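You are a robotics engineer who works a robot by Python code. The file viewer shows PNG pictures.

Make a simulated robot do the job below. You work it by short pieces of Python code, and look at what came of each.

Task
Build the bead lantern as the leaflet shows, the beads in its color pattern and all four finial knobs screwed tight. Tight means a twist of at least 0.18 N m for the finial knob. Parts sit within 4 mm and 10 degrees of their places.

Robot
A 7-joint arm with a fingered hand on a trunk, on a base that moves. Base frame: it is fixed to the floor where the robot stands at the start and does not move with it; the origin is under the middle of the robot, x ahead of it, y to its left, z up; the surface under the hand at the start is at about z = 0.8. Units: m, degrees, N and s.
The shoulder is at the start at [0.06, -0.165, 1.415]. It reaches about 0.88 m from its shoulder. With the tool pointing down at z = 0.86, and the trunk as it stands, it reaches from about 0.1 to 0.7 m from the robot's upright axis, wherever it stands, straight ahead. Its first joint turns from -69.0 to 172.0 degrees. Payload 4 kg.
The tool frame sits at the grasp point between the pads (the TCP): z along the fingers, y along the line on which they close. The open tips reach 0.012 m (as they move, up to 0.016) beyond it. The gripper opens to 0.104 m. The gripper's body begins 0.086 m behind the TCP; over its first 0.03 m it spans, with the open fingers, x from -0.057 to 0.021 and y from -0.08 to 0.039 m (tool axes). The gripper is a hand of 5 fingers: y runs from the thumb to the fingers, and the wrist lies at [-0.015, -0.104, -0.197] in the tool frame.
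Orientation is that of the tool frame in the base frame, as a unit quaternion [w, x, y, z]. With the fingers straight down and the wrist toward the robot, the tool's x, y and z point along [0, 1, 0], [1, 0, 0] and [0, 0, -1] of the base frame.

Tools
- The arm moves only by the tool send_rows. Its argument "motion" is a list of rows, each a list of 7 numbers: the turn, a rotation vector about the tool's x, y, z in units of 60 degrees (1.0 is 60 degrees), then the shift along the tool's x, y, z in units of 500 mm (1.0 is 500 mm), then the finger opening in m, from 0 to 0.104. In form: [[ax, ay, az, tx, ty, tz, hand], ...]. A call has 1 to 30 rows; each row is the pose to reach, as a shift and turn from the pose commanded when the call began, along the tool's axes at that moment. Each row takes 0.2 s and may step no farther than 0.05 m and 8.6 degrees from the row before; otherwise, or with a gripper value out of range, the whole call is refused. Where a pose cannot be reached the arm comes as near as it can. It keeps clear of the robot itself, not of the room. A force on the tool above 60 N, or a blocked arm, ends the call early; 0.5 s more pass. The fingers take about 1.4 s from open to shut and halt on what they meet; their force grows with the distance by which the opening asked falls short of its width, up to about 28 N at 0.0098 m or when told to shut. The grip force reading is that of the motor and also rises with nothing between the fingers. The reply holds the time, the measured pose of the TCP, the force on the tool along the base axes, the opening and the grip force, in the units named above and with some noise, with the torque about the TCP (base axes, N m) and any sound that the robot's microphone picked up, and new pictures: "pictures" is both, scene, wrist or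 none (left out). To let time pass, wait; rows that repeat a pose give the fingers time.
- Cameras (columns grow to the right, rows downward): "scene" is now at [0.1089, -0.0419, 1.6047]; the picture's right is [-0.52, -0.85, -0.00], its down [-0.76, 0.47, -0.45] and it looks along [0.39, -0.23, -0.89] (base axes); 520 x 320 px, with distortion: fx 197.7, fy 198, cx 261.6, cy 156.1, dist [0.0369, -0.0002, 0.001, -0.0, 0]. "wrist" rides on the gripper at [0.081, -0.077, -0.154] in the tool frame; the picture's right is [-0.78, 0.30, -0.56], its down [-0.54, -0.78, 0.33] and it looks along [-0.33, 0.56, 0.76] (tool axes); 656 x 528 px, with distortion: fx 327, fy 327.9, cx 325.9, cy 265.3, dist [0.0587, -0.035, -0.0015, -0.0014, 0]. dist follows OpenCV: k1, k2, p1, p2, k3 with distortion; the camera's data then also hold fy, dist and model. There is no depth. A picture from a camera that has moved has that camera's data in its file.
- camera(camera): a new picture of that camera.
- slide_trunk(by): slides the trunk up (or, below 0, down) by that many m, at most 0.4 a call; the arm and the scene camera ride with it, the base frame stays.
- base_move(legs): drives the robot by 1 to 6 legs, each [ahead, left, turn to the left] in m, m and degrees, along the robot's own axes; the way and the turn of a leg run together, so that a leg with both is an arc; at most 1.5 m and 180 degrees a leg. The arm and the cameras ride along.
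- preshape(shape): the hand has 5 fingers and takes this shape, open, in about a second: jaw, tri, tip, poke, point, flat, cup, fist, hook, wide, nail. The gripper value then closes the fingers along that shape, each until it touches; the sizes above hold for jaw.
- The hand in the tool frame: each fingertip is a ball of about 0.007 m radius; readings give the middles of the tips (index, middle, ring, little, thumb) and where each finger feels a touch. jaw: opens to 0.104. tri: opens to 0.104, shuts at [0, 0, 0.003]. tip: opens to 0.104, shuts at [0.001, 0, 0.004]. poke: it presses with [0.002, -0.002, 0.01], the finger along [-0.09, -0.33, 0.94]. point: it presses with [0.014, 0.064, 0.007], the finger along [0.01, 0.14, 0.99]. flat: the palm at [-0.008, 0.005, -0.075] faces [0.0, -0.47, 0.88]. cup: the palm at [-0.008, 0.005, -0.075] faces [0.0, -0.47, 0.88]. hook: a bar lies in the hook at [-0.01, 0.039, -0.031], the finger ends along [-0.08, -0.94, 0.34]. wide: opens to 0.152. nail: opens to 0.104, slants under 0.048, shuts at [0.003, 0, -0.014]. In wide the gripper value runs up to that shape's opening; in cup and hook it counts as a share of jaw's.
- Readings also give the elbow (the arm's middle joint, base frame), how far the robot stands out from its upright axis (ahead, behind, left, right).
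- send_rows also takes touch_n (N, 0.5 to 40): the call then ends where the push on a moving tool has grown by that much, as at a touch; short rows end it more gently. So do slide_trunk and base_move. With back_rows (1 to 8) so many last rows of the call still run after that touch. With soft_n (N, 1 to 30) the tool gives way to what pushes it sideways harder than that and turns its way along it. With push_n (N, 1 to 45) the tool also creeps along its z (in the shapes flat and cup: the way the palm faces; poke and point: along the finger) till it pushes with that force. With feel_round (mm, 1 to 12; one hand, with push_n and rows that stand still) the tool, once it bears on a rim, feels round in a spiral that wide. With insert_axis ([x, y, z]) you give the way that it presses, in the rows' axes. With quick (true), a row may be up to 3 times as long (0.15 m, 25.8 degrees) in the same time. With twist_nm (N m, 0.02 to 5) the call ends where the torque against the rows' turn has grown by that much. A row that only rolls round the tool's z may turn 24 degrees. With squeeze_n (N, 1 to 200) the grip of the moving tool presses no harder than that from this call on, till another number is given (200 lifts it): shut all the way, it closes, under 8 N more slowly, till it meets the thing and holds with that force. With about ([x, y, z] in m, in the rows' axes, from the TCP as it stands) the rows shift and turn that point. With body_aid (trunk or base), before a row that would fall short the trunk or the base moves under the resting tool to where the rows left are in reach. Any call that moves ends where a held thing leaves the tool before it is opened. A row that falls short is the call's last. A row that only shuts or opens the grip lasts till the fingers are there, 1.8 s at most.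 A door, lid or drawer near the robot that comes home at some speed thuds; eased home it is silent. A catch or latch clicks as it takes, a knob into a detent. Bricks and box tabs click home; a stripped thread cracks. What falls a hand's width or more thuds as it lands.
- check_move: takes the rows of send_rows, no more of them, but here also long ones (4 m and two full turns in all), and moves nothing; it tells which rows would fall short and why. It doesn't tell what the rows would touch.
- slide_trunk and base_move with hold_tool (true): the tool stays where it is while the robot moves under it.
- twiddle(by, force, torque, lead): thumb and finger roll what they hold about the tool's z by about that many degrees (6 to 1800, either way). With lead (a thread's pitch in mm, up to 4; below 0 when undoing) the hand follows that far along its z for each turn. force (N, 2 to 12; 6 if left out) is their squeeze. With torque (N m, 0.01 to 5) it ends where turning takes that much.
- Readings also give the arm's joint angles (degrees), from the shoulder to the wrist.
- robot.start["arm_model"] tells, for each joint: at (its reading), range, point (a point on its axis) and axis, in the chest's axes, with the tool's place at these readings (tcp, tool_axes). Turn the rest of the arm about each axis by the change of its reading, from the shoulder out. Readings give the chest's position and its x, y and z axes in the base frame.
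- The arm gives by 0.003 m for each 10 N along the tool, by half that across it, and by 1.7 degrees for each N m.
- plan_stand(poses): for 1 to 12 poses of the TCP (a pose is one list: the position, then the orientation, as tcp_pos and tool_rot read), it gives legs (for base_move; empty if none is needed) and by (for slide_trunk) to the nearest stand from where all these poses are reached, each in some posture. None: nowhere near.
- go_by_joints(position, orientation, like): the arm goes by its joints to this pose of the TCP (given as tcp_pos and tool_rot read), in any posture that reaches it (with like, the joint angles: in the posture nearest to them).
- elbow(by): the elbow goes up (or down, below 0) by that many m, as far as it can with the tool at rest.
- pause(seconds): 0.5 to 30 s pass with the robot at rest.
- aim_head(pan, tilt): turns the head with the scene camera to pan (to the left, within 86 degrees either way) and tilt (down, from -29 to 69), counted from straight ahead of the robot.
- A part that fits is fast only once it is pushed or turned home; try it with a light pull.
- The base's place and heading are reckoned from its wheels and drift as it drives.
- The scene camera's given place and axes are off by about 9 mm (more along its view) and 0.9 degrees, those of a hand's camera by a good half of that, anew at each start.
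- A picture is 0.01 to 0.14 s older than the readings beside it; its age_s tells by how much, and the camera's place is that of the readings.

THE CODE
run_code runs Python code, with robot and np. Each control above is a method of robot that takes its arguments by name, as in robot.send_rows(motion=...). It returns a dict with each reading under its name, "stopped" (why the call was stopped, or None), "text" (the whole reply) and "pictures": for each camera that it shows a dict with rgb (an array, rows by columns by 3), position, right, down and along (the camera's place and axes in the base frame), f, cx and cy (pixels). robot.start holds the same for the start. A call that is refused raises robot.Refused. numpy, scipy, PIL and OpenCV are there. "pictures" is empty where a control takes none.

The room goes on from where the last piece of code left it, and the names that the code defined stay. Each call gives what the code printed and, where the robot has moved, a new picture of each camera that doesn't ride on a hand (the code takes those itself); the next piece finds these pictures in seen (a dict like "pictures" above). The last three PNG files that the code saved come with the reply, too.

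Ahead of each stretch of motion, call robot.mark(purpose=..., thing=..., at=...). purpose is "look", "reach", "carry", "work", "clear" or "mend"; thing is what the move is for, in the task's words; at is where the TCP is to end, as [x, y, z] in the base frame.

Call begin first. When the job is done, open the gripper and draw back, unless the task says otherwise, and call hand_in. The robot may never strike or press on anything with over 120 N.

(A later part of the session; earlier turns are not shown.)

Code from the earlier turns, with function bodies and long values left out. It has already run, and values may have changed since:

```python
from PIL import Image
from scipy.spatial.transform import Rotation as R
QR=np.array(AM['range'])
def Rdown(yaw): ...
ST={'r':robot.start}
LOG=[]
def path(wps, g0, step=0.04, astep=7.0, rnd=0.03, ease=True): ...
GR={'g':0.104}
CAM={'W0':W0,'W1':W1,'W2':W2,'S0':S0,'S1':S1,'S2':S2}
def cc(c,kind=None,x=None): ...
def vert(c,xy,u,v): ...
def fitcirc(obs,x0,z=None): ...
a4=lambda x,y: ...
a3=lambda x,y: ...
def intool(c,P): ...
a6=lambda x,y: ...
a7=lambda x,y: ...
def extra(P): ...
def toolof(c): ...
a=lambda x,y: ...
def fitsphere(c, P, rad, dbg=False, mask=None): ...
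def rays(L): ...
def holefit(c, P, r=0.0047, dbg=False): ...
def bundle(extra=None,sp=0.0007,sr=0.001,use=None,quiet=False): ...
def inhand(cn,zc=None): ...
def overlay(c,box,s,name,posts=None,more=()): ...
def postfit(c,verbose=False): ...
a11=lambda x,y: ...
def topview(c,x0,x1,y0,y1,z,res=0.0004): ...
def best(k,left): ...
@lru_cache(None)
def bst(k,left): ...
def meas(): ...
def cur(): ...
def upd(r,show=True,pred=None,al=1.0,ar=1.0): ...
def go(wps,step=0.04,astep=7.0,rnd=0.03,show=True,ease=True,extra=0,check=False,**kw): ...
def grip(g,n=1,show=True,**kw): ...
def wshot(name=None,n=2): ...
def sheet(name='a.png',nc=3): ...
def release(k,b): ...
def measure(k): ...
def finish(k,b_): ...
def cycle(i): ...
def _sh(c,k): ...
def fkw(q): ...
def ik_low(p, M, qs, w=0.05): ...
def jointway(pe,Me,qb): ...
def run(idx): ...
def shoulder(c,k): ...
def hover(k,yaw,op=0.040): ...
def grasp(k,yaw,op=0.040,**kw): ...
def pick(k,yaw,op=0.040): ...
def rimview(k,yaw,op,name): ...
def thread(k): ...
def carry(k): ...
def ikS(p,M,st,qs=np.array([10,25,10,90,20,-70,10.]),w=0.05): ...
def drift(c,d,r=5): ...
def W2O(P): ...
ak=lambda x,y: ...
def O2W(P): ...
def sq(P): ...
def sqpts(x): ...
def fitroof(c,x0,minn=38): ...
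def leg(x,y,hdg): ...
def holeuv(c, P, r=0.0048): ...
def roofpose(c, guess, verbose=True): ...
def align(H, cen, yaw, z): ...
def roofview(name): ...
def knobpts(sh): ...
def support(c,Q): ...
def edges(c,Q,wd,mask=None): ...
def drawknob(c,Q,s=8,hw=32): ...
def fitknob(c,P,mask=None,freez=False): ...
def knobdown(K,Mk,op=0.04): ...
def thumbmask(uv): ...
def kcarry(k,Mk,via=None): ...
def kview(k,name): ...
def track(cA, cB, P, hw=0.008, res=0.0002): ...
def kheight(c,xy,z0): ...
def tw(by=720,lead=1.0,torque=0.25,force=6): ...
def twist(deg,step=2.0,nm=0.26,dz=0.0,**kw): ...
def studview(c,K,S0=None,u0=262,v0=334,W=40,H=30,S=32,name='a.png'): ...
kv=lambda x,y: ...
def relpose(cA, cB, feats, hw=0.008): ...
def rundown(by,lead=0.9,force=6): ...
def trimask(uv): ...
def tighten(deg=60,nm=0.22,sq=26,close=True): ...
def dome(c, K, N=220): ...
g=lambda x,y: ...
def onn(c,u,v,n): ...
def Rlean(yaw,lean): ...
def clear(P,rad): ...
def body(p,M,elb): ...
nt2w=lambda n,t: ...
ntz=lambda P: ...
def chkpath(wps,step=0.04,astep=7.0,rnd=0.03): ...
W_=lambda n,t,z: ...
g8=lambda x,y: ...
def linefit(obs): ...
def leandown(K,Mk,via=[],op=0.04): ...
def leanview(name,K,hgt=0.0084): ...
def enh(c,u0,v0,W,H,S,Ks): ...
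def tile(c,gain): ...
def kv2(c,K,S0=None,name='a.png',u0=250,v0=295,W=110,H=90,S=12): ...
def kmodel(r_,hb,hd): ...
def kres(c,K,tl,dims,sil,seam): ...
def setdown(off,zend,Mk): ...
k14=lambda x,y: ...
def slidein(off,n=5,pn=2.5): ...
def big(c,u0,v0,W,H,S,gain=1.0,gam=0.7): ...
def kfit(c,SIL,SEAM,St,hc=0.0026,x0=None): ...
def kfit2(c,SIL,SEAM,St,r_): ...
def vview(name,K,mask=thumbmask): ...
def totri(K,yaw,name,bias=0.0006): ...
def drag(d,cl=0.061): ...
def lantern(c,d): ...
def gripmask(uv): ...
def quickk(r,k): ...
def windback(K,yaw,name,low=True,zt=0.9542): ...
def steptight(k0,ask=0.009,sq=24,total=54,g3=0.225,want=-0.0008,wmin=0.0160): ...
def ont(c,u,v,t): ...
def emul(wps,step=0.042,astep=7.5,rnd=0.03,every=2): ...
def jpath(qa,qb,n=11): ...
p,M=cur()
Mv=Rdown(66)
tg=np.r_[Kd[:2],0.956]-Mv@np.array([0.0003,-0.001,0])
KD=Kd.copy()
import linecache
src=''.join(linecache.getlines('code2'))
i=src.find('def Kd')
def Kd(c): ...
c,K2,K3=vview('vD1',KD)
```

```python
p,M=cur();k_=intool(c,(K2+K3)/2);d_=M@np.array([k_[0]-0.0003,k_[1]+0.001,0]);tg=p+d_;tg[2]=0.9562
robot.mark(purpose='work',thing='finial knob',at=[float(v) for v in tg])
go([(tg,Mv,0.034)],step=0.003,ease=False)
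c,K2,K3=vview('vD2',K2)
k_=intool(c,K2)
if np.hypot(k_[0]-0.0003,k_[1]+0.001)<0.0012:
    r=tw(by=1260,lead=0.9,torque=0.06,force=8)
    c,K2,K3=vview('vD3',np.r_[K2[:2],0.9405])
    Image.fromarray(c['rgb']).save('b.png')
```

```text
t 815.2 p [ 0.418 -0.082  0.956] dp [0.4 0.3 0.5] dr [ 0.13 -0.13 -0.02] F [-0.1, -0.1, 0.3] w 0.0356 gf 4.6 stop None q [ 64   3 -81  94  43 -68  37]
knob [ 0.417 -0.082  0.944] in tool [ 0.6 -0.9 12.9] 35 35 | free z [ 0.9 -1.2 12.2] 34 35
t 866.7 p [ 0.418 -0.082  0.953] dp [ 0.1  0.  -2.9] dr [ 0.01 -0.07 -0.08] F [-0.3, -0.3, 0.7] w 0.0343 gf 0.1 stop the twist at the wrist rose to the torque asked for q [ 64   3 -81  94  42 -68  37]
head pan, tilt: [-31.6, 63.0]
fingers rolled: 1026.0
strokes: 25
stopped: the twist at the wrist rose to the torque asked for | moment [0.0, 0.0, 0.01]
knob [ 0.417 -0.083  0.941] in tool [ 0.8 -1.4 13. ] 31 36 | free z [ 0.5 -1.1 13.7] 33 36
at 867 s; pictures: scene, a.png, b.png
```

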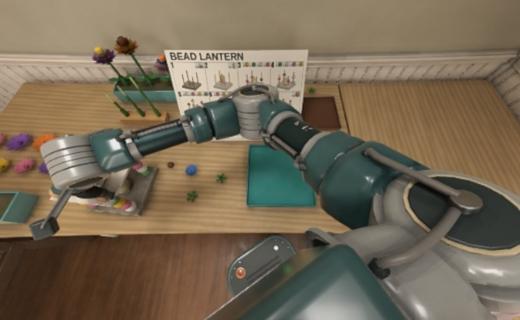

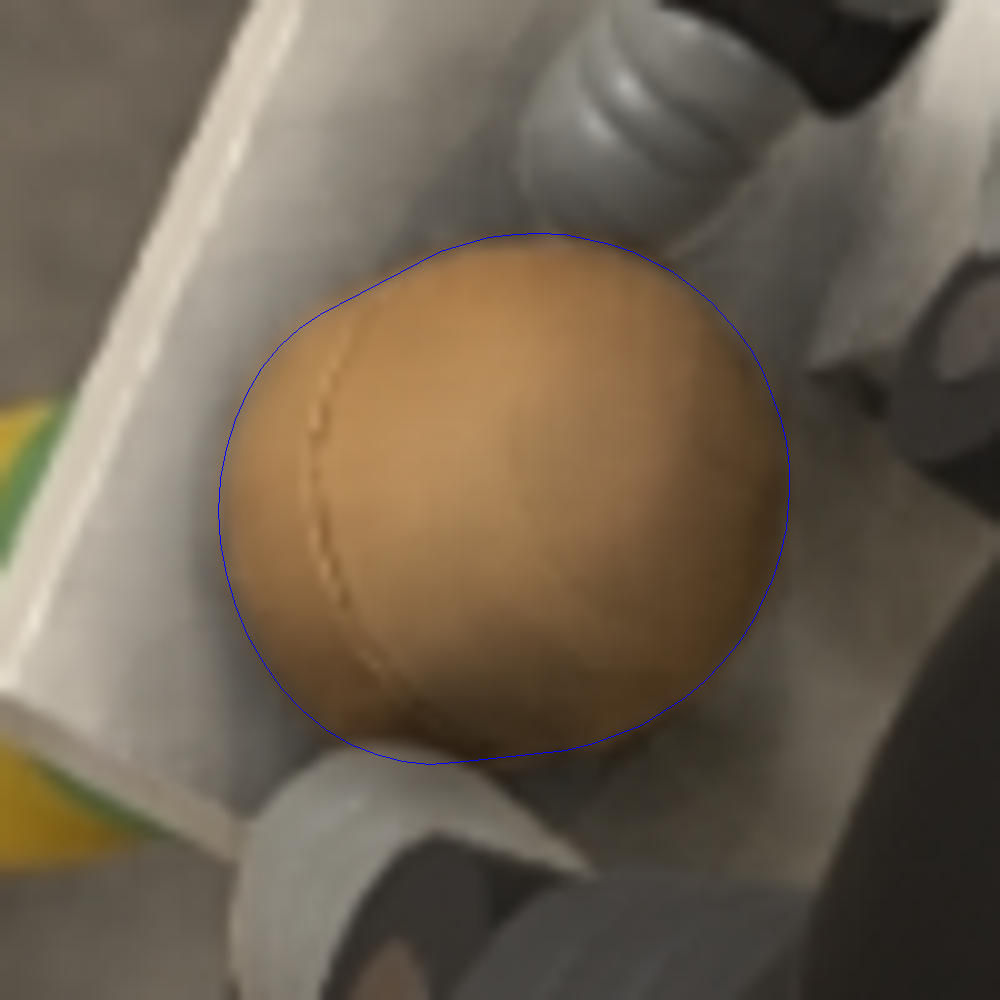

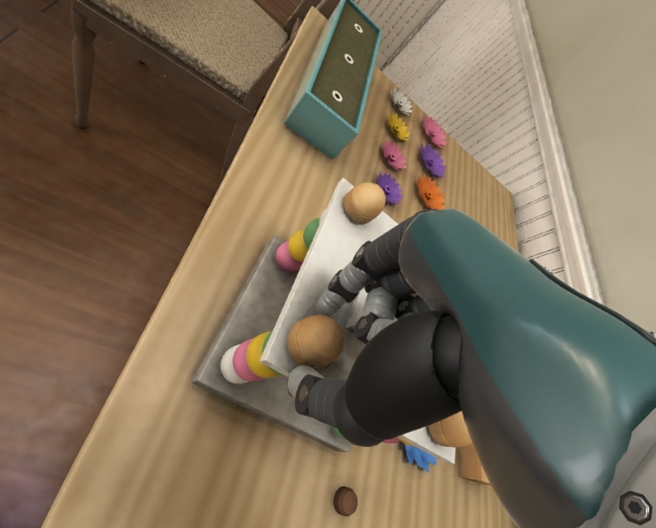

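```python
KD=np.r_[K2[:2],0.9403];print(KD)
def yawof(l):
    q_=l['tool_rot'];M_=R.from_quat(list(q_[1:])+list(q_[:1])).as_matrix();return np.degrees(np.arctan2(M_[1,1],M_[0,1]))
for k in ['triC','tC1','wbC','wbC2','tC2','wbC3','wbC4','tC3','tC4','wbC5','wbC6','tC5','wbC7','tC6','tC7']:
    p_,M_=CAM[k]['tool'];print(k,p_*1000,np.degrees(np.arctan2(M_[1,1],M_[0,1])).round(0))
l=[l for l in LOG if 'fingertips' in l and abs(l['clock']-760)<25 and l['grip_width']>0.03 and l['grip_width']<0.045][0];print(l['clock'],np.array(l['fingertips'])*1000)
emul([(np.r_[KD[:2],0.955],Rdown(140),0.04)],every=1)
print(robot.check_move(motion=[[float(v) for v in r_] for r_ in path([(np.r_[KD[:2],0.965],Rdown(140),0.04)],0.04,0.04,7,0.03,True)])['text'])
print([l for l in ST['r']['text'].split('\n') if 'joints allow' in l])
```

```text
[ 0.417 -0.083  0.94 ]
triC [ 520.771 -114.474  952.967] 66.0
tC1 [ 520.059 -115.515  953.049] -22.0
wbC [ 519.748 -114.48   953.105] 66.0
wbC2 [ 521.347 -114.351  952.838] 66.0
tC2 [ 524.425 -118.488  951.707] 23.0
wbC3 [ 516.779 -109.225  955.356] 60.0
wbC4 [ 519.642 -112.589  952.697] 52.0
tC3 [ 528.483 -113.806  954.997] 32.0
tC4 [ 519.57  -132.171  953.321] -15.0
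wbC5 [ 519.981 -132.748  955.674] 56.0
wbC6 [ 519.947 -132.635  954.286] 53.0
tC5 [ 521.366 -132.271  953.809] 17.0
wbC7 [ 520.683 -131.973  953.925] 54.0
tC6 [ 521.543 -130.994  955.134] 36.0
tC7 [ 520.975 -131.238  955.118] 12.0
737.7 [[  8.7  25.9   4.1]
 [ -8.9  26.    3.9]
 [-25.3  -7.  -54.7]
 [-35.3  -8.5 -60.1]
 [ -1.  -34.2   4.2]]
[[  0.423   0.05    0.954   0.188   0.36    0.     64.      5.    -81.     94.     46.    -66.     32.      0.565  -0.345   1.115]
 [  0.423   0.049   0.954   0.187   0.356   0.     65.      5.    -81.     93.     52.    -63.     23.      0.569  -0.348   1.119]
 [  0.423   0.049   0.954   0.187   0.354   0.     66.      6.    -80.     91.     58.    -60.     12.      0.571  -0.348   1.123]
 [  0.423   0.049   0.954   0.187   0.354   0.     66.      6.    -80.     88.     65.    -59.      1.      0.571  -0.347   1.125]
 [  0.423   0.049   0.954   0.189   0.355   0.     66.      5.    -79.     86.     71.    -60.    -10.      0.57   -0.344   1.126]
 [  0.422   0.049   0.954   0.192   0.358   0.     66.      4.    -78.     82.     77.    -61.    -21.      0.567  -0.339   1.126]
 [  0.422   0.049   0.954   0.195   0.362   0.     66.      3.    -77.     79.     83.    -64.    -32.      0.563  -0.332   1.126]
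 [  0.422   0.049   0.955   0.2     0.367   0.     66.      1.    -76.     75.     87.    -67.    -42.      0.558  -0.324   1.127]
 [  0.422   0.049   0.955   0.207   0.373   0.     67.     -1.    -75.     71.     91.    -71.    -51.      0.552  -0.314   1.13 ]
 [  0.422   0.048   0.955   0.214   0.38    0.     67.     -3.    -74.     66.     94.    -75.    -60.      0.545  -0.302   1.133]
 [  0.422   0.048   0.955   0.218   0.384   0.     68.     -4.    -74.     64.     95.    -77.    -64.      0.541  -0.297   1.135]]
every row is in reach
fingertips at the last pose, as now bent (base frame): [[0.398, -0.069, 0.961], [0.425, -0.078, 1.014], [0.437, -0.068, 1.022], [0.445, -0.06, 1.028], [0.434, -0.099, 0.962]]
[]
at 867 s; pictures: scene
```

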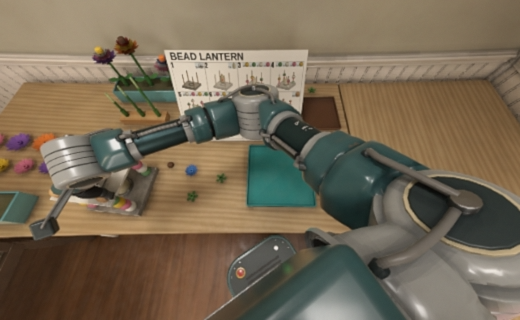

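```python
for k,Kk in [('wbC6',[0.5205,-0.132,0.9405]),('wbC7',[0.5205,-0.132,0.9405]),('tC6',[0.521,-0.131,0.9405])]:
    c_=cc(CAM[k]);K_,n,m=fitknob(c_,Kk,trimask);print(k,intool(c_,K_)*1000,n,m)
yaw=145;Mk=Rdown(yaw);p,M=cur();tg=np.r_[KD[:2],0.9545]-Mk@np.array([-0.0015,-0.001,0])
robot.mark(purpose='reach',thing='finial knob',at=[float(v) for v in tg])
go([(p+[0,0,0.010],M,0.04),(tg+[0,0,0.024],Mk,0.06)],step=0.02,astep=7.5,rnd=0.004,check=True)
r=robot.preshape(shape='tri');GR['g']=0.104;upd(r,al=0.4,ar=0.35)
go([(tg+[0,0,0.016],Mk,0.046),(tg,Mk,0.038)],step=0.005,rnd=0.002)
print(ST['r']['elbow'])
c,K2,K3=vview('triD',KD,trimask)
Image.fromarray(c['rgb']).save('b.png')
```

```text
wbC6 [-0.096  0.434 13.787] 37 57
wbC7 [-0.419 -0.305 13.425] 34 57
tC6 [ 0.002 -1.645 14.627] 30 59
t 869.8 p [ 0.415 -0.083  0.978] dp [-1.6  0.5 -0. ] dr [-0.33 -0.   -0.15] F [0.9, -0.3, -0.7] w 0.0581 gf 0.0 stop None q [ 75  -5 -83  62 108 -76 -69]
t 870.7 p [ 0.414 -0.083  0.978] dp [-1.1  0.3 -0.2] dr [-0.24  0.08  0.03] F [-1.1, -0.1, -0.3] w 0.0993 gf 0.1 stop None q [ 75  -5 -83  62 107 -75 -69]
t 872.4 p [ 0.416 -0.083  0.955] dp [1.3 0.  0.5] dr [ 0.07 -0.09  0.07] F [0.4, -0.2, 0.5] w 0.0388 gf 0.1 stop None q [ 74  -6 -85  61 108 -74 -71]
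[0.429, -0.4428, 1.1721]
knob [ 0.416 -0.082  0.94 ] in tool [-1.3  0.1 14.4] 30 57 | free z [-1.6  0.4 15. ] 33 57
at 872 s; pictures: scene, a.png, b.png
```

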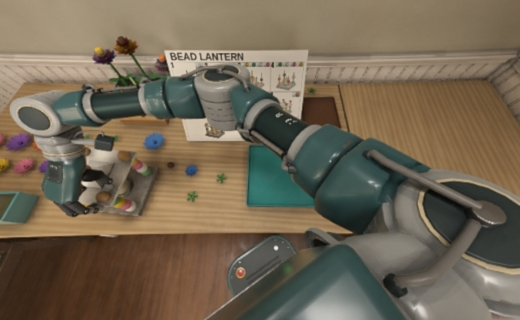

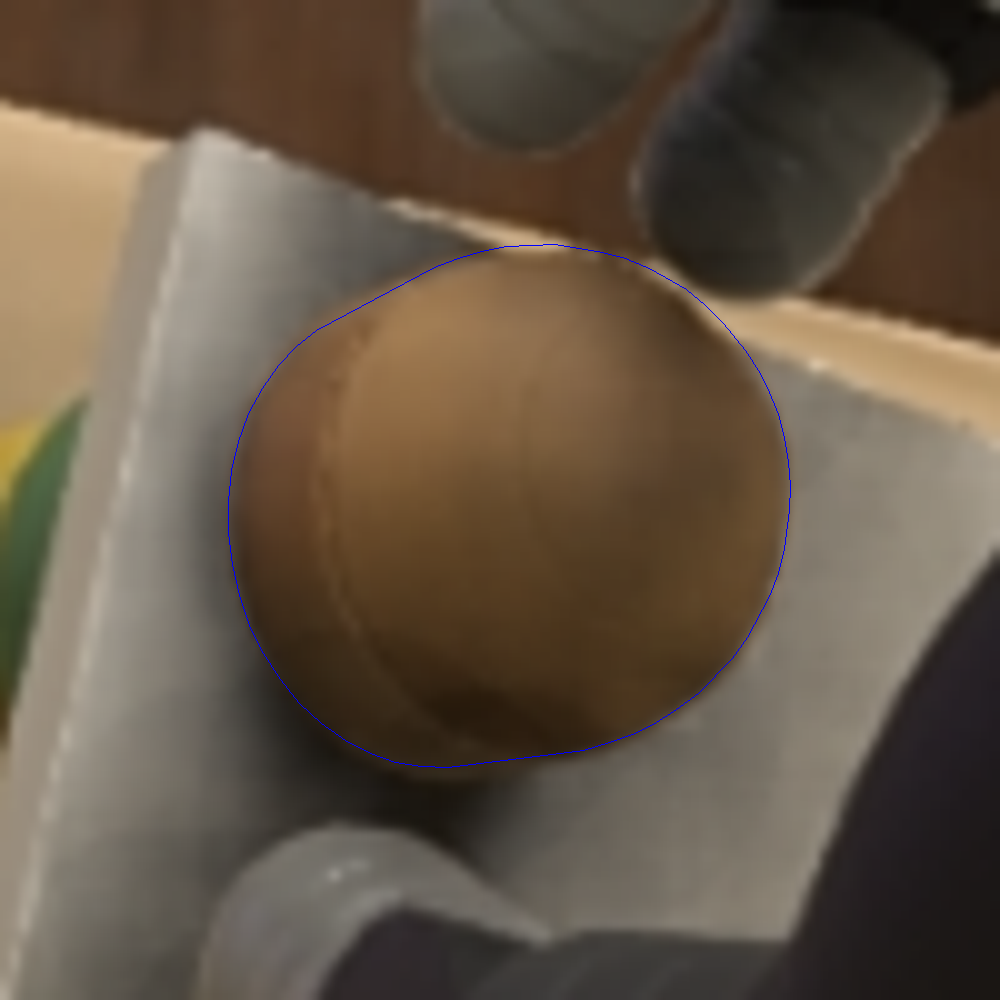

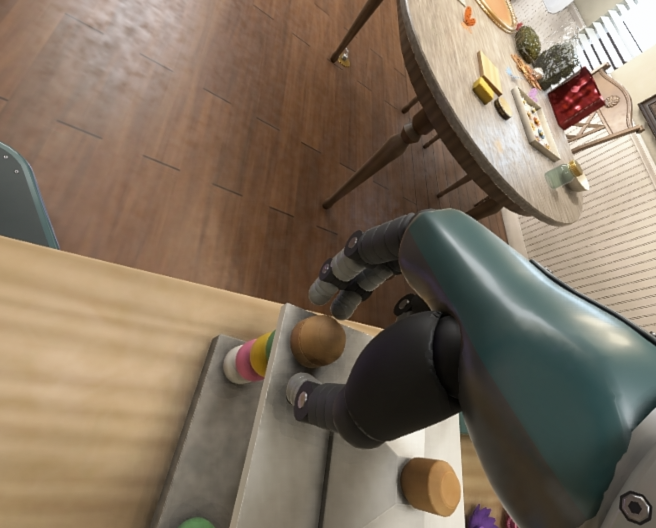

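```python
rs=steptight(k0=intool(c,K2),ask=0.009,sq=24,total=80,g3=0.225,want=-0.0008)
c,K2,K3=vview('tD1',K2,trimask)
Image.fromarray(c['rgb']).save('b.png')
print(ST['r']['elbow'])
```

```text
0 [-1.3  0.1] 874.3 Mz -0.01 Ftool [ 1.1 -2.3 -1. ] w 0.0187 23.7 I [ 9.1 14.7  2.6] M [-9.  16.4  3.7] T [  0.  -18.1   2. ] [0.4153, -0.0837, 0.9527] None []
10 [-2.5  0.9] 12 875.4 Mz 0.14 Ftool [ 1.6 -1.2  0. ] w 0.0174 23.9 I [ 9.9 14.1  2.6] M [-8.6 17.   4. ] T [ -3.2 -17.9   2. ] [0.4147, -0.0854, 0.9545] None []
17 [-1.8  0.7] 13 876.8 Mz 0.15 Ftool [2.1 0.7 0.4] w 0.0175 23.5 I [ 7.5 14.8  4.6] M [-9.4 16.8  3.6] T [ -0.8 -17.    3.7] [0.4161, -0.0836, 0.9539] None []
24 [-1.6  0.8] 13 877.9 Mz 0.18 Ftool [0.8 1.6 1.7] w 0.0174 24.2 I [ 7.3 16.6  4.4] M [-9.4 16.8  3.6] T [  0.2 -17.8   3.5] [0.4155, -0.0828, 0.9549] None []
31 [-1.8  0.9] 13 878.5 Mz 0.15 Ftool [0.7 2.7 1.5] w 0.0174 24.1 I [ 7.3 16.6  4.4] M [-9.4 16.8  3.6] T [ -1.  -18.    2.9] [0.4153, -0.0828, 0.9549] None []
38 [-1.5  0.9] 13 879.3 Mz 0.17 Ftool [ 2.6  1.1 -0. ] w 0.0174 24.0 I [ 7.3 16.6  4.4] M [-9.4 16.8  3.6] T [ -1.  -18.    2.9] [0.4155, -0.0824, 0.9549] None []
45 880.2 Mz 0.28 Ftool [ 3.   0.3 -0.2] w 0.0174 23.8 I [ 8.1 15.2  4.4] M [-8.7 17.   4.1] T [ -1.7 -17.4   1.8] [0.4135, -0.0836, 0.955] None []
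45 882.3 Mz 0.0 Ftool [-0.1  0.3  0.2] w 0.0378 0.1 I [ 8.6 26.4  3.9] M [-8.9 26.8  3.8] T [  0.1 -26.9   3. ] [0.4143, -0.0841, 0.9551] None []
twist
t 882.3 p [ 0.415 -0.084  0.955] dp [-0.3 -1.1  0. ] dr [-0.09  0.39 44.95] F [0.0, 0.3, -0.2] w 0.0378 gf 0.1 stop None q [ 79   5 -95  85  83 -47  -6]
knob [ 0.416 -0.082  0.94 ] in tool [-0.9  1.9 14.4] 42 59 | free z [-1.3  2.1 15. ] 41 59
[0.4562, -0.5013, 1.1926]
at 882 s; pictures: scene, a.png, b.png
```

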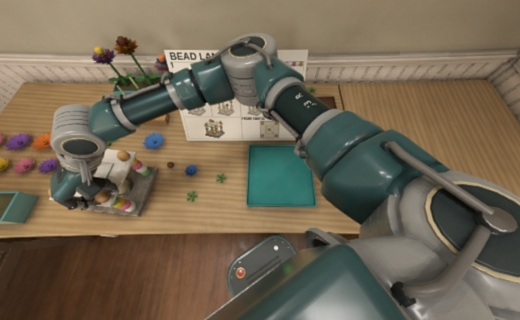

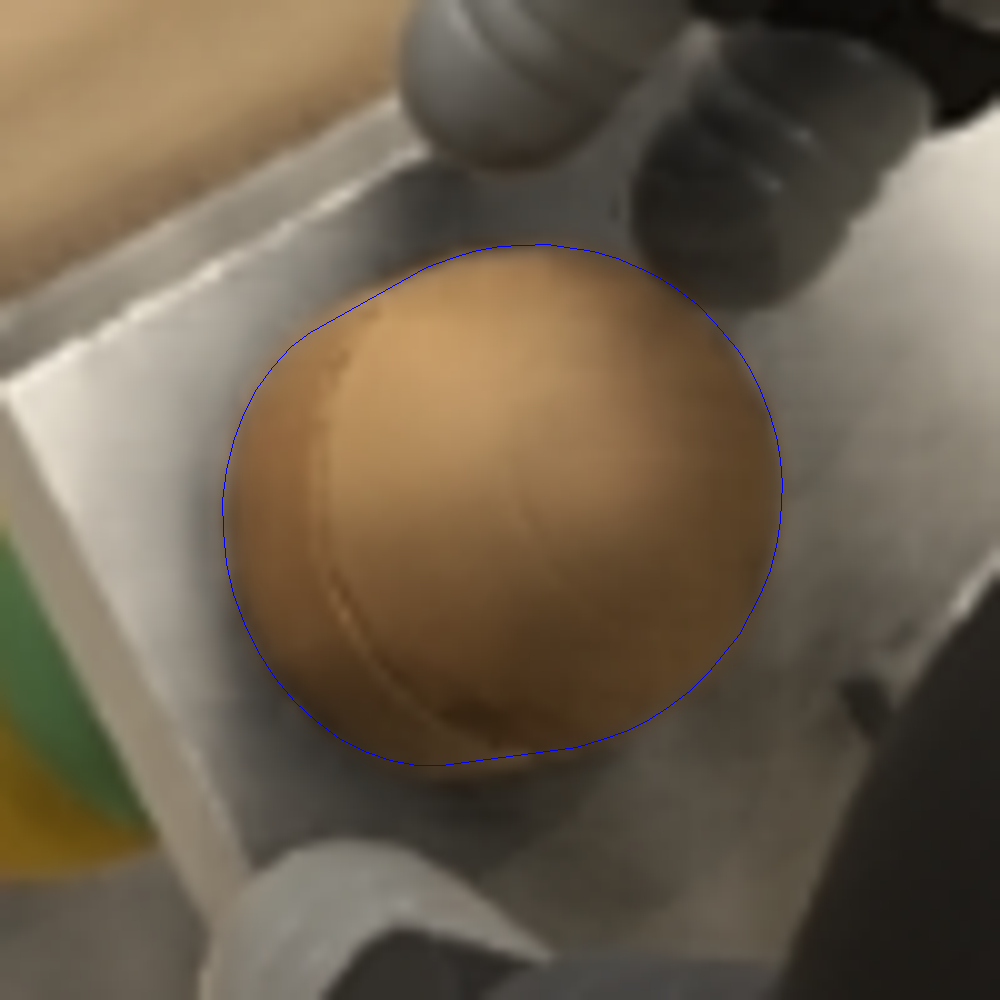

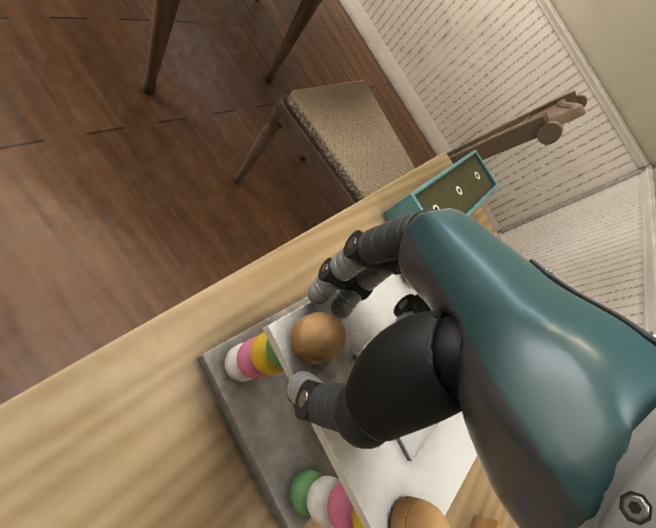

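```python
KD=np.r_[K2[:2],0.9403];yaw=120;Mk=Rdown(yaw);tg=np.r_[KD[:2],0.9545]-Mk@np.array([-0.0012,0.0,0])
robot.mark(purpose='reach',thing='finial knob',at=[float(v) for v in tg])
go([(tg,Mk,0.038)],astep=8,rnd=0.001,check=True)
c,K2,K3=vview('wbD',KD,trimask);k0=intool(c,K2)
if abs(k0[0]+0.0012)<0.0013 and abs(k0[1])<0.0018:
    rs=steptight(k0=k0,ask=0.009,sq=24,total=56,g3=0.225,want=-0.0008)
    c,K2,K3=vview('tD2',K2,trimask)
    Image.fromarray(c['rgb']).save('b.png')
```

```text
t 883.5 p [ 0.415 -0.082  0.954] dp [ 0.7  0.9 -0.2] dr [ 0.09 -0.05 -0.17] F [-0.6, -0.6, 0.4] w 0.0378 gf 0.1 stop None q [ 76   2 -90  75  99 -56 -40]
knob [ 0.416 -0.082  0.94 ] in tool [-1.1 -0.6 14.1] 45 57 | free z [-1.5 -0.3 14.8] 50 58
0 [-1.1 -0.6] 884.8 Mz 0.0 Ftool [ 0.8 -0.1 -0.1] w 0.0195 20.7 I [ 9.2 15.   4.1] M [-9.7 16.7  3.6] T [ -1.  -18.8   3.1] [0.415, -0.0824, 0.954] None []
10 [-2.3  1. ] 13 885.9 Mz 0.12 Ftool [ 1.7 -1.1 -0.1] w 0.0183 23.9 I [ 9.4 14.4  3.8] M [-9.7 16.7  3.6] T [ -2.2 -18.6   2.4] [0.4148, -0.0829, 0.9544] None []
17 [-3.  1.] 11 886.8 Mz 0.25 Ftool [ 2.6 -3.3 -0. ] w 0.0174 23.5 I [ 9.6 12.8  3.4] M [-10.2  15.7   4.4] T [ -3.8 -18.1   1.4] [0.4135, -0.0834, 0.9528] None []
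24 887.6 Mz 0.3 Ftool [ 2.1 -0.3 -0.2] w 0.0174 24.1 I [10.2 14.   3.8] M [-10.9  16.2   4.2] T [ -2.9 -17.9   1.5] [0.4137, -0.0834, 0.9528] None []
24 889.1 Mz 0.0 Ftool [-0.2 -0.3 -0.6] w 0.0369 0.2 I [ 8.9 25.5  4.1] M [-9.  26.4  4.5] T [  0.4 -27.1   2.9] [0.4148, -0.0838, 0.9548] None []
twist
t 889.1 p [ 0.415 -0.083  0.955] dp [ 0.3 -1.3  0.2] dr [-0.08 -0.1  24.12] F [0.2, -0.3, 0.6] w 0.0369 gf 0.2 stop None q [ 80   5 -96  87  79 -45   2]
knob [ 0.416 -0.082  0.94 ] in tool [-0.8  0.8 14.3] 42 57 | free z [-1.1  1.1 15. ] 44 57
at 889 s; pictures: scene, a.png, b.png
```

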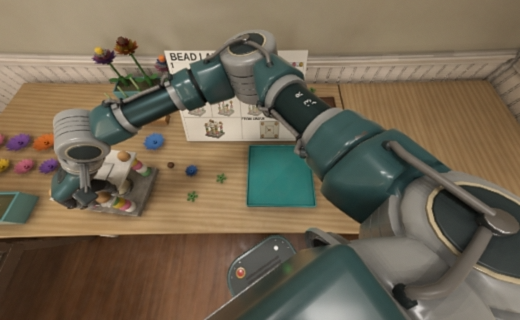

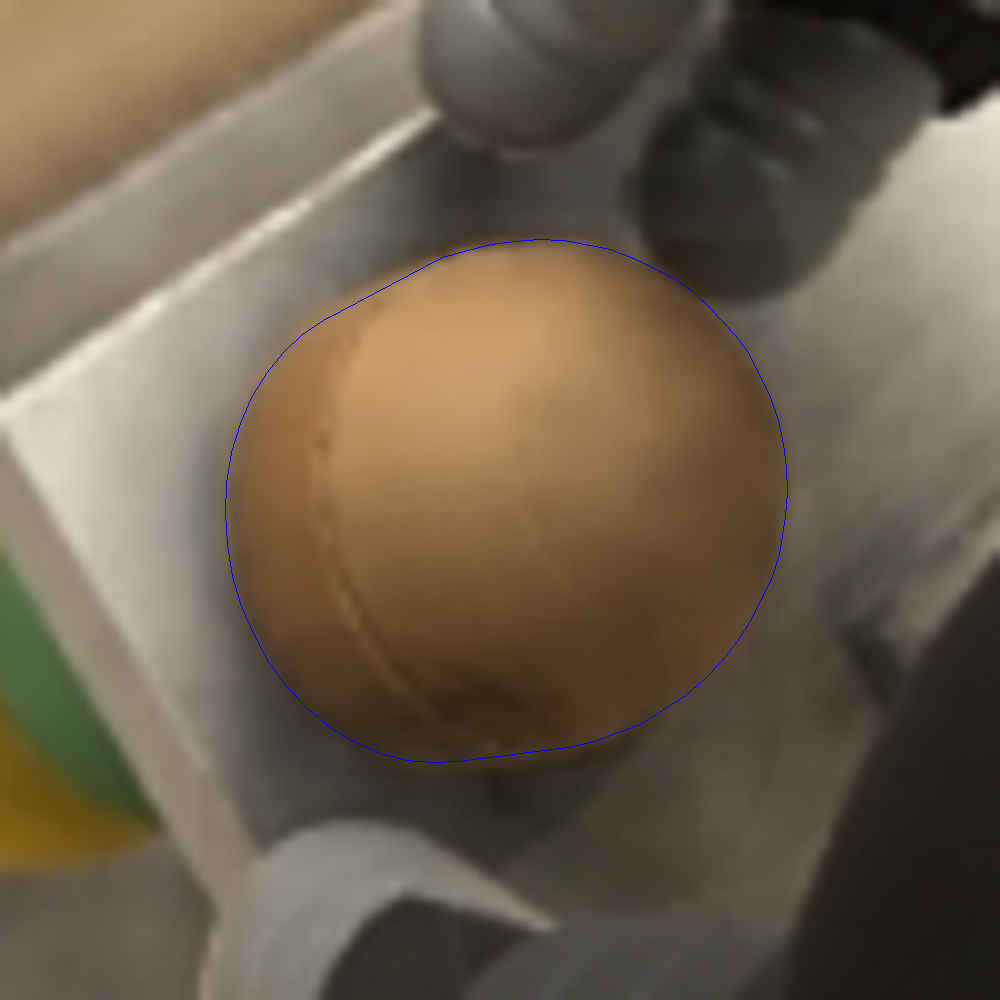

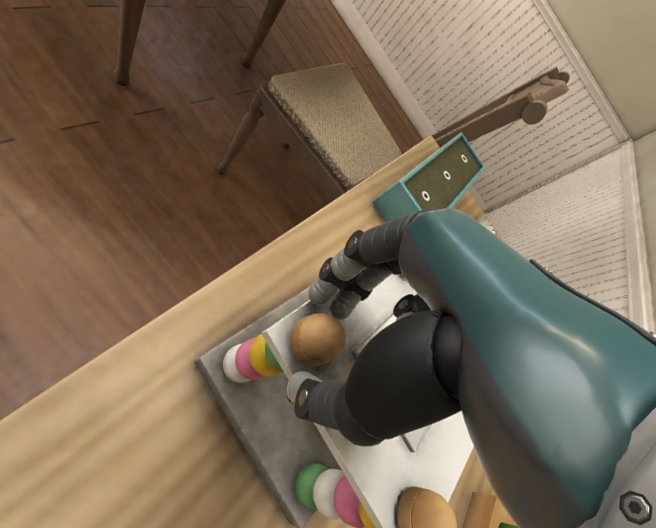

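```python
z=[l['moment'][2] for l in LOG if 'moment' in l and l['grip_width']>0.036];print('free Mz',np.mean(z),np.std(z),len(z))
for l in LOG:
    if 'moment' in l and abs(l['moment'][2])>0.09: print(l['clock'],l['tcp_pos'],round(yawof(l)),l['moment'],l['ft_force'],l['grip_width'],l['gripper_force'],(l['stopped'] or '')[:50])
print(ST['r']['text'])
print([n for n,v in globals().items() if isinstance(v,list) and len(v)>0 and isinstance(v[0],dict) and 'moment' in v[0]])
```

```text
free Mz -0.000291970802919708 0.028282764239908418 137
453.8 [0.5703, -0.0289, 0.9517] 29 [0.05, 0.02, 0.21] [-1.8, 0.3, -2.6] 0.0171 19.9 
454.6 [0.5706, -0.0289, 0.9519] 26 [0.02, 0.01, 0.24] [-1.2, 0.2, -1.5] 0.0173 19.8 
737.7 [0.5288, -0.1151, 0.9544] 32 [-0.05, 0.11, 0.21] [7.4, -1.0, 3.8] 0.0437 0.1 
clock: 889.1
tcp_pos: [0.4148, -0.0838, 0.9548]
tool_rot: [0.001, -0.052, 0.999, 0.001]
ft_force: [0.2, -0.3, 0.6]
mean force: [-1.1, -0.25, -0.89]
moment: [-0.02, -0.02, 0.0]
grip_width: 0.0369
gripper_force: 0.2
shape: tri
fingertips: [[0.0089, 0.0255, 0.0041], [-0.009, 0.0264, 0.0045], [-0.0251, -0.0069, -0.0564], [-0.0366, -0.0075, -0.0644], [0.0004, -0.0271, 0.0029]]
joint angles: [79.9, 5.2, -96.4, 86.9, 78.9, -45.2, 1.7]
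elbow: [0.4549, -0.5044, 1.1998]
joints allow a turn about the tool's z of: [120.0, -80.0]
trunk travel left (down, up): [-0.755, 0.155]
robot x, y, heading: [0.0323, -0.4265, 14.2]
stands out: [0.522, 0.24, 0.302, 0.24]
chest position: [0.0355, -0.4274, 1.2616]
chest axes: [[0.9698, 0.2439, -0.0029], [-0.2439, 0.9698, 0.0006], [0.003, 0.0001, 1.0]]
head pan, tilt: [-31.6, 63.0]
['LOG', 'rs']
at 889 s; pictures: none, as the robot has not moved
```

```python
KB=np.array([0.465,0.023,0.9403]);KA=np.array([0.570,-0.026,0.9403])
p,M=cur();MB=Rdown(82);tgB=np.r_[KB[:2],0.9545]-MB@np.array([-0.0012,0,0])
wB=[(p+[0,0,0.028],M,0.042),(tgB+[0,0,0.034],MB,0.046),(tgB+[0,0,0.018],MB,0.046)]
MA=Rdown(100);tgA=np.r_[KA[:2],0.9545]
emul(wB+[(tgB,MB,0.04),(tgB+[0,0,0.001],Rdown(30),0.04),(tgB+[0,0,0.05],Rdown(40),0.04),(tgA+[0,0,0.05],MA,0.04),(tgA,MA,0.04),(tgA+[0,0,0.001],Rdown(50),0.04)],every=2,rnd=0.005)
c=cc(CAM['tD2']);im=Image.fromarray(seen['scene']['rgb']).crop((30,120,190,230)).resize((1280,880),Image.BICUBIC);im.save('a.png')
```

```text
[[   0.425    0.083    0.984    0.225    0.346    0.      83.       1.     -94.      82.      80.     -47.       5.       0.579   -0.312    1.215]
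 [   0.434    0.163    0.987    0.271    0.398    0.      82.     -12.     -93.      60.      81.     -48.       6.       0.527   -0.251    1.216]
 [   0.434    0.164    0.955    0.27     0.403    0.      81.     -13.     -97.      60.      71.     -46.      22.       0.522   -0.249    1.205]
 [   0.434    0.164    0.955    0.277    0.409    0.      82.     -14.     -99.      63.      60.     -51.      46.       0.516   -0.243    1.21 ]
 [   0.434    0.164    0.955    0.289    0.422    0.      82.     -17.    -100.      63.      53.     -59.      64.       0.503   -0.232    1.212]
 [   0.434    0.164    0.96     0.305    0.438    0.      82.     -21.    -100.      60.      51.     -67.      76.       0.487   -0.22     1.214]
 [   0.445    0.162    1.004    0.29     0.409    0.      86.     -15.     -96.      65.      57.     -62.      59.       0.516   -0.239    1.237]
 [   0.474    0.159    1.004    0.269    0.389    0.      85.     -10.     -93.      64.      66.     -54.      36.       0.536   -0.258    1.229]
 [   0.502    0.155    1.004    0.256    0.381    0.      82.      -8.     -88.      57.      78.     -51.       6.       0.544   -0.268    1.216]
 [   0.53     0.152    1.004    0.244    0.347    0.      80.     -10.     -81.      45.      90.     -56.     -26.       0.535   -0.262    1.205]
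 [   0.551    0.149    0.981    0.208    0.311    0.      78.     -16.     -75.      27.      97.     -62.     -51.       0.508   -0.239    1.199]
 [   0.551    0.149    0.955    0.205    0.326    0.      75.     -12.     -80.      37.      91.     -54.     -35.       0.522   -0.256    1.18 ]
 [   0.551    0.149    0.955    0.221    0.352    0.      76.      -8.     -85.      48.      80.     -49.      -7.       0.539   -0.272    1.183]
 [   0.551    0.149    0.955    0.24     0.364    0.      78.      -7.     -90.      54.      67.     -49.      20.       0.544   -0.275    1.189]
 [   0.551    0.149    0.956    0.247    0.362    0.      78.      -8.     -91.      56.      59.     -52.      37.       0.541   -0.271    1.192]]
at 889 s; pictures: a.png
```

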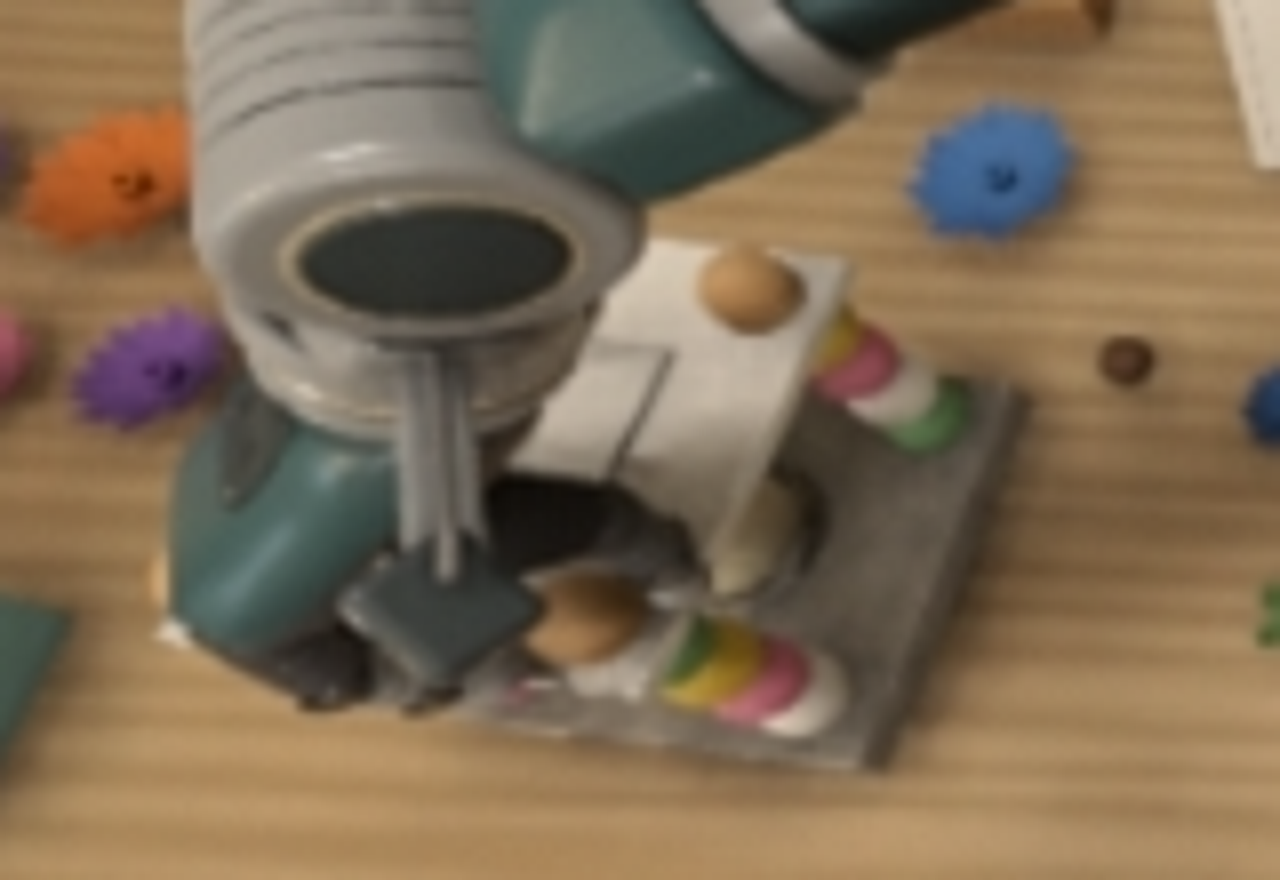

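```python
robot.mark(purpose='reach',thing='finial knob',at=[float(v) for v in tgB])
go(wB,step=0.025,rnd=0.012,check=True)
c,K2,K3=vview('hB9',KB,trimask)
Image.fromarray(c['rgb']).save('b.png')
```

```text
t 891.2 p [0.463 0.027 0.972] dp [-1.3  4.  -0.1] dr [ 0.25 -0.19  0.09] F [-0.5, -0.2, 0.6] w 0.0443 gf 0.1 stop None q [ 81 -15 -94  56  80 -47   5]
knob [0.464 0.023 0.94 ] in tool [-2.4 -3.9 32.1] 49 60 | free z [-2.6 -3.8 32.5] 48 60
at 891 s; pictures: scene, a.png, b.png
```

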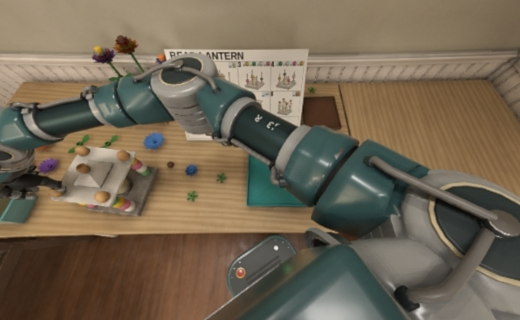

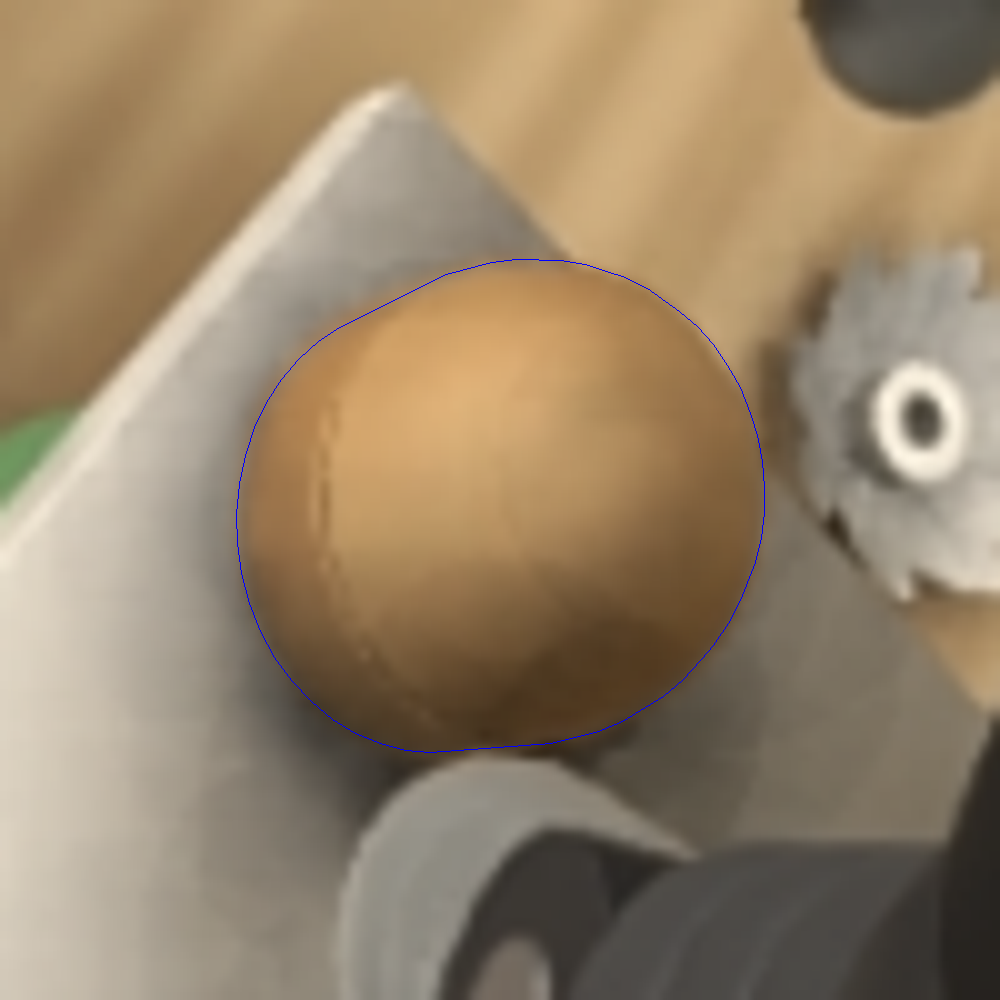

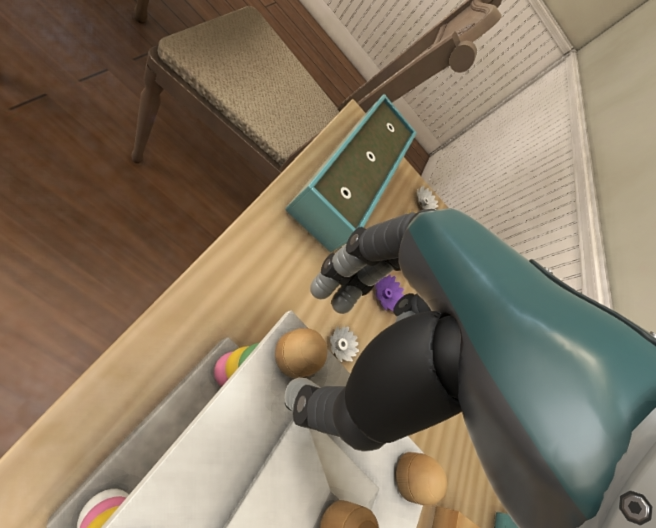

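```python
KB=np.r_[K2[:2],0.9403];tgB=np.r_[KB[:2],0.9545]-MB@np.array([-0.0012,0,0])
go([(tgB+[0,0,0.012],MB,0.042),(tgB,MB,0.038)],step=0.005,rnd=0.002)
c,K2,K3=vview('wbB9',KB,trimask);k0=intool(c,K2)
if abs(k0[0]+0.0012)<0.0013 and abs(k0[1])<0.0018 and 0.0135<k0[2]<0.0152:
    rs=steptight(k0=k0,ask=0.009,sq=24,total=54,g3=0.245,want=-0.0008)
    c,K2,K3=vview('tB9',K2,trimask)
    Image.fromarray(c['rgb']).save('b.png')
```

```text
t 892.9 p [0.464 0.022 0.954] dp [ 1.4 -3.  -0.3] dr [-0.02 -0.26  0.1 ] F [-0.2, 0.2, 0.7] w 0.037 gf 0.0 stop None q [ 79 -13 -94  57  79 -46   5]
knob [0.465 0.024 0.94 ] in tool [-0.6  2.3 14.1] 48 58 | free z [-0.5  2.3 14. ] 47 58
at 893 s; pictures: scene, a.png
```

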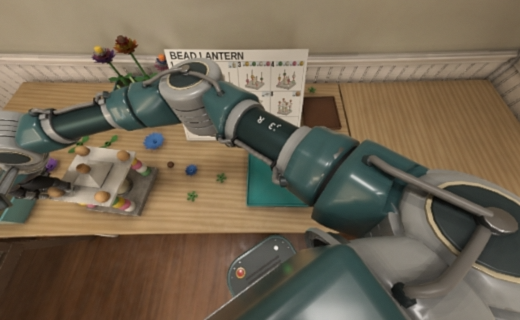

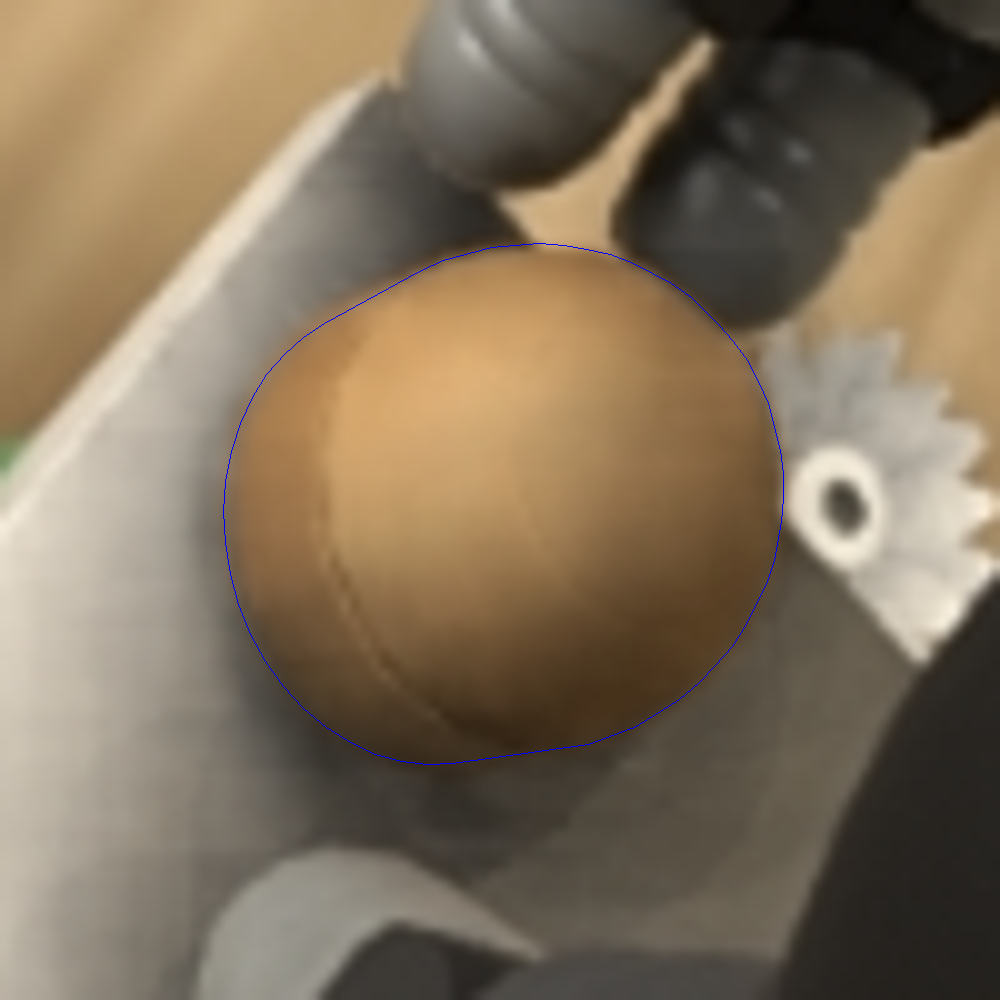

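```python
p,M=cur();d_=M@np.array([k0[0]+0.0012,k0[1]-0.0005,0])
go([(p+d_,MB,0.034)],step=0.003,ease=False)
c,K2,K3=vview('wbB10',K2,trimask);k0=intool(c,K2)
if abs(k0[0]+0.0012)<0.0013 and abs(k0[1])<0.0018 and 0.0134<k0[2]<0.0152:
    rs=steptight(k0=k0,ask=0.009,sq=24,total=54,g3=0.245,want=-0.0008)
    c,K2,K3=vview('tB9',K2,trimask)
    Image.fromarray(c['rgb']).save('b.png')
```

```text
t 893.6 p [0.464 0.023 0.955] dp [ 1.  -2.4  1.2] dr [ 0.04 -0.29  0.08] F [0.1, -0.3, 0.5] w 0.0334 gf 0.1 stop None q [ 79 -14 -94  57  79 -46   5]
knob [0.464 0.024 0.94 ] in tool [-0.5  1.1 14.5] 44 58 | free z [-0.8  1.4 15. ] 46 59
0 [-0.5  1.1] 894.8 Mz 0.05 Ftool [ 1.5 -0.7 -0.1] w 0.0187 24.2 I [ 9.  17.4  4. ] M [-10.7  17.3   4.2] T [  0.3 -17.    3. ] [0.4647, 0.0224, 0.9553] None []
10 [-2.9  2.7] 12 896.0 Mz 0.19 Ftool [ 2.9 -0.2  0. ] w 0.0181 24.2 I [ 9.6 15.3  3. ] M [-10.4  17.6   4.2] T [ -2.9 -17.3   1.8] [0.4633, 0.0229, 0.9541] None []
17 [-1.7  3. ] 15 896.9 Mz 0.17 Ftool [ 1.9  3.8 -0.1] w 0.0181 24.0 I [ 9.8 16.3  4.1] M [-10.4  17.6   4.2] T [ -1.9 -16.7   2.1] [0.4645, 0.0229, 0.9543] None []
24 [-1.7  3. ] 15 897.9 Mz 0.19 Ftool [1.2 2.9 0.7] w 0.0184 24.3 I [ 9.8 16.3  4.1] M [-10.4  17.6   4.2] T [ -1.9 -16.7   2.1] [0.4644, 0.0231, 0.9542] None []
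31 [-1.5  3.1] 14 898.8 Mz 0.23 Ftool [0.2 2.4 0.9] w 0.0192 24.0 I [ 9.7 16.9  3.9] M [-10.4  17.6   4.2] T [ -1.5 -15.9   1.9] [0.4642, 0.0231, 0.9543] None []
38 [-3.   3.1] 13 899.5 Mz 0.17 Ftool [ 2.8  2.7 -0.3] w 0.0198 24.0 I [ 9.3 15.7  2.8] M [-9.  18.7  4.3] T [  1.7 -14.9   2.4] [0.4627, 0.025, 0.9543] None []
45 [-4.1  3.1] 13 900.2 Mz 0.17 Ftool [ 4.2  2.3 -0.4] w 0.0192 24.1 I [ 7.  14.5  2.9] M [-9.2 19.5  4.1] T [ -0.1 -15.9   1.5] [0.4633, 0.0249, 0.9542] None []
52 [-5.3  3.6] 11 901.1 Mz 0.16 Ftool [ 7.6  2.3 -0.5] w 0.0191 23.4 I [ 9.4 14.2  2.4] M [-7.9 20.2  3.7] T [  2.2 -15.    1.8] [0.4626, 0.0254, 0.9547] None []
52 903.0 Mz -0.01 Ftool [-0.1  0.  -0. ] w 0.0398 0.1 I [ 8.7 25.8  3.8] M [-8.9 26.4  4.5] T [ -0.2 -27.    2.7] [0.4641, 0.0242, 0.956] None []
off centre
t 903.0 p [0.464 0.024 0.956] dp [0.2 0.9 1.4] dr [-0.    0.32 51.65] F [0.1, -0.1, 0.0] w 0.0398 gf 0.1 stop None q [ 76 -21 -92  59  42 -71  72]
knob [0.467 0.023 0.94 ] in tool [-1.9  2.  15.3] 44 57 | free z [-2.1  2.1 15.7] 45 57
at 903 s; pictures: scene, a.png, b.png
```

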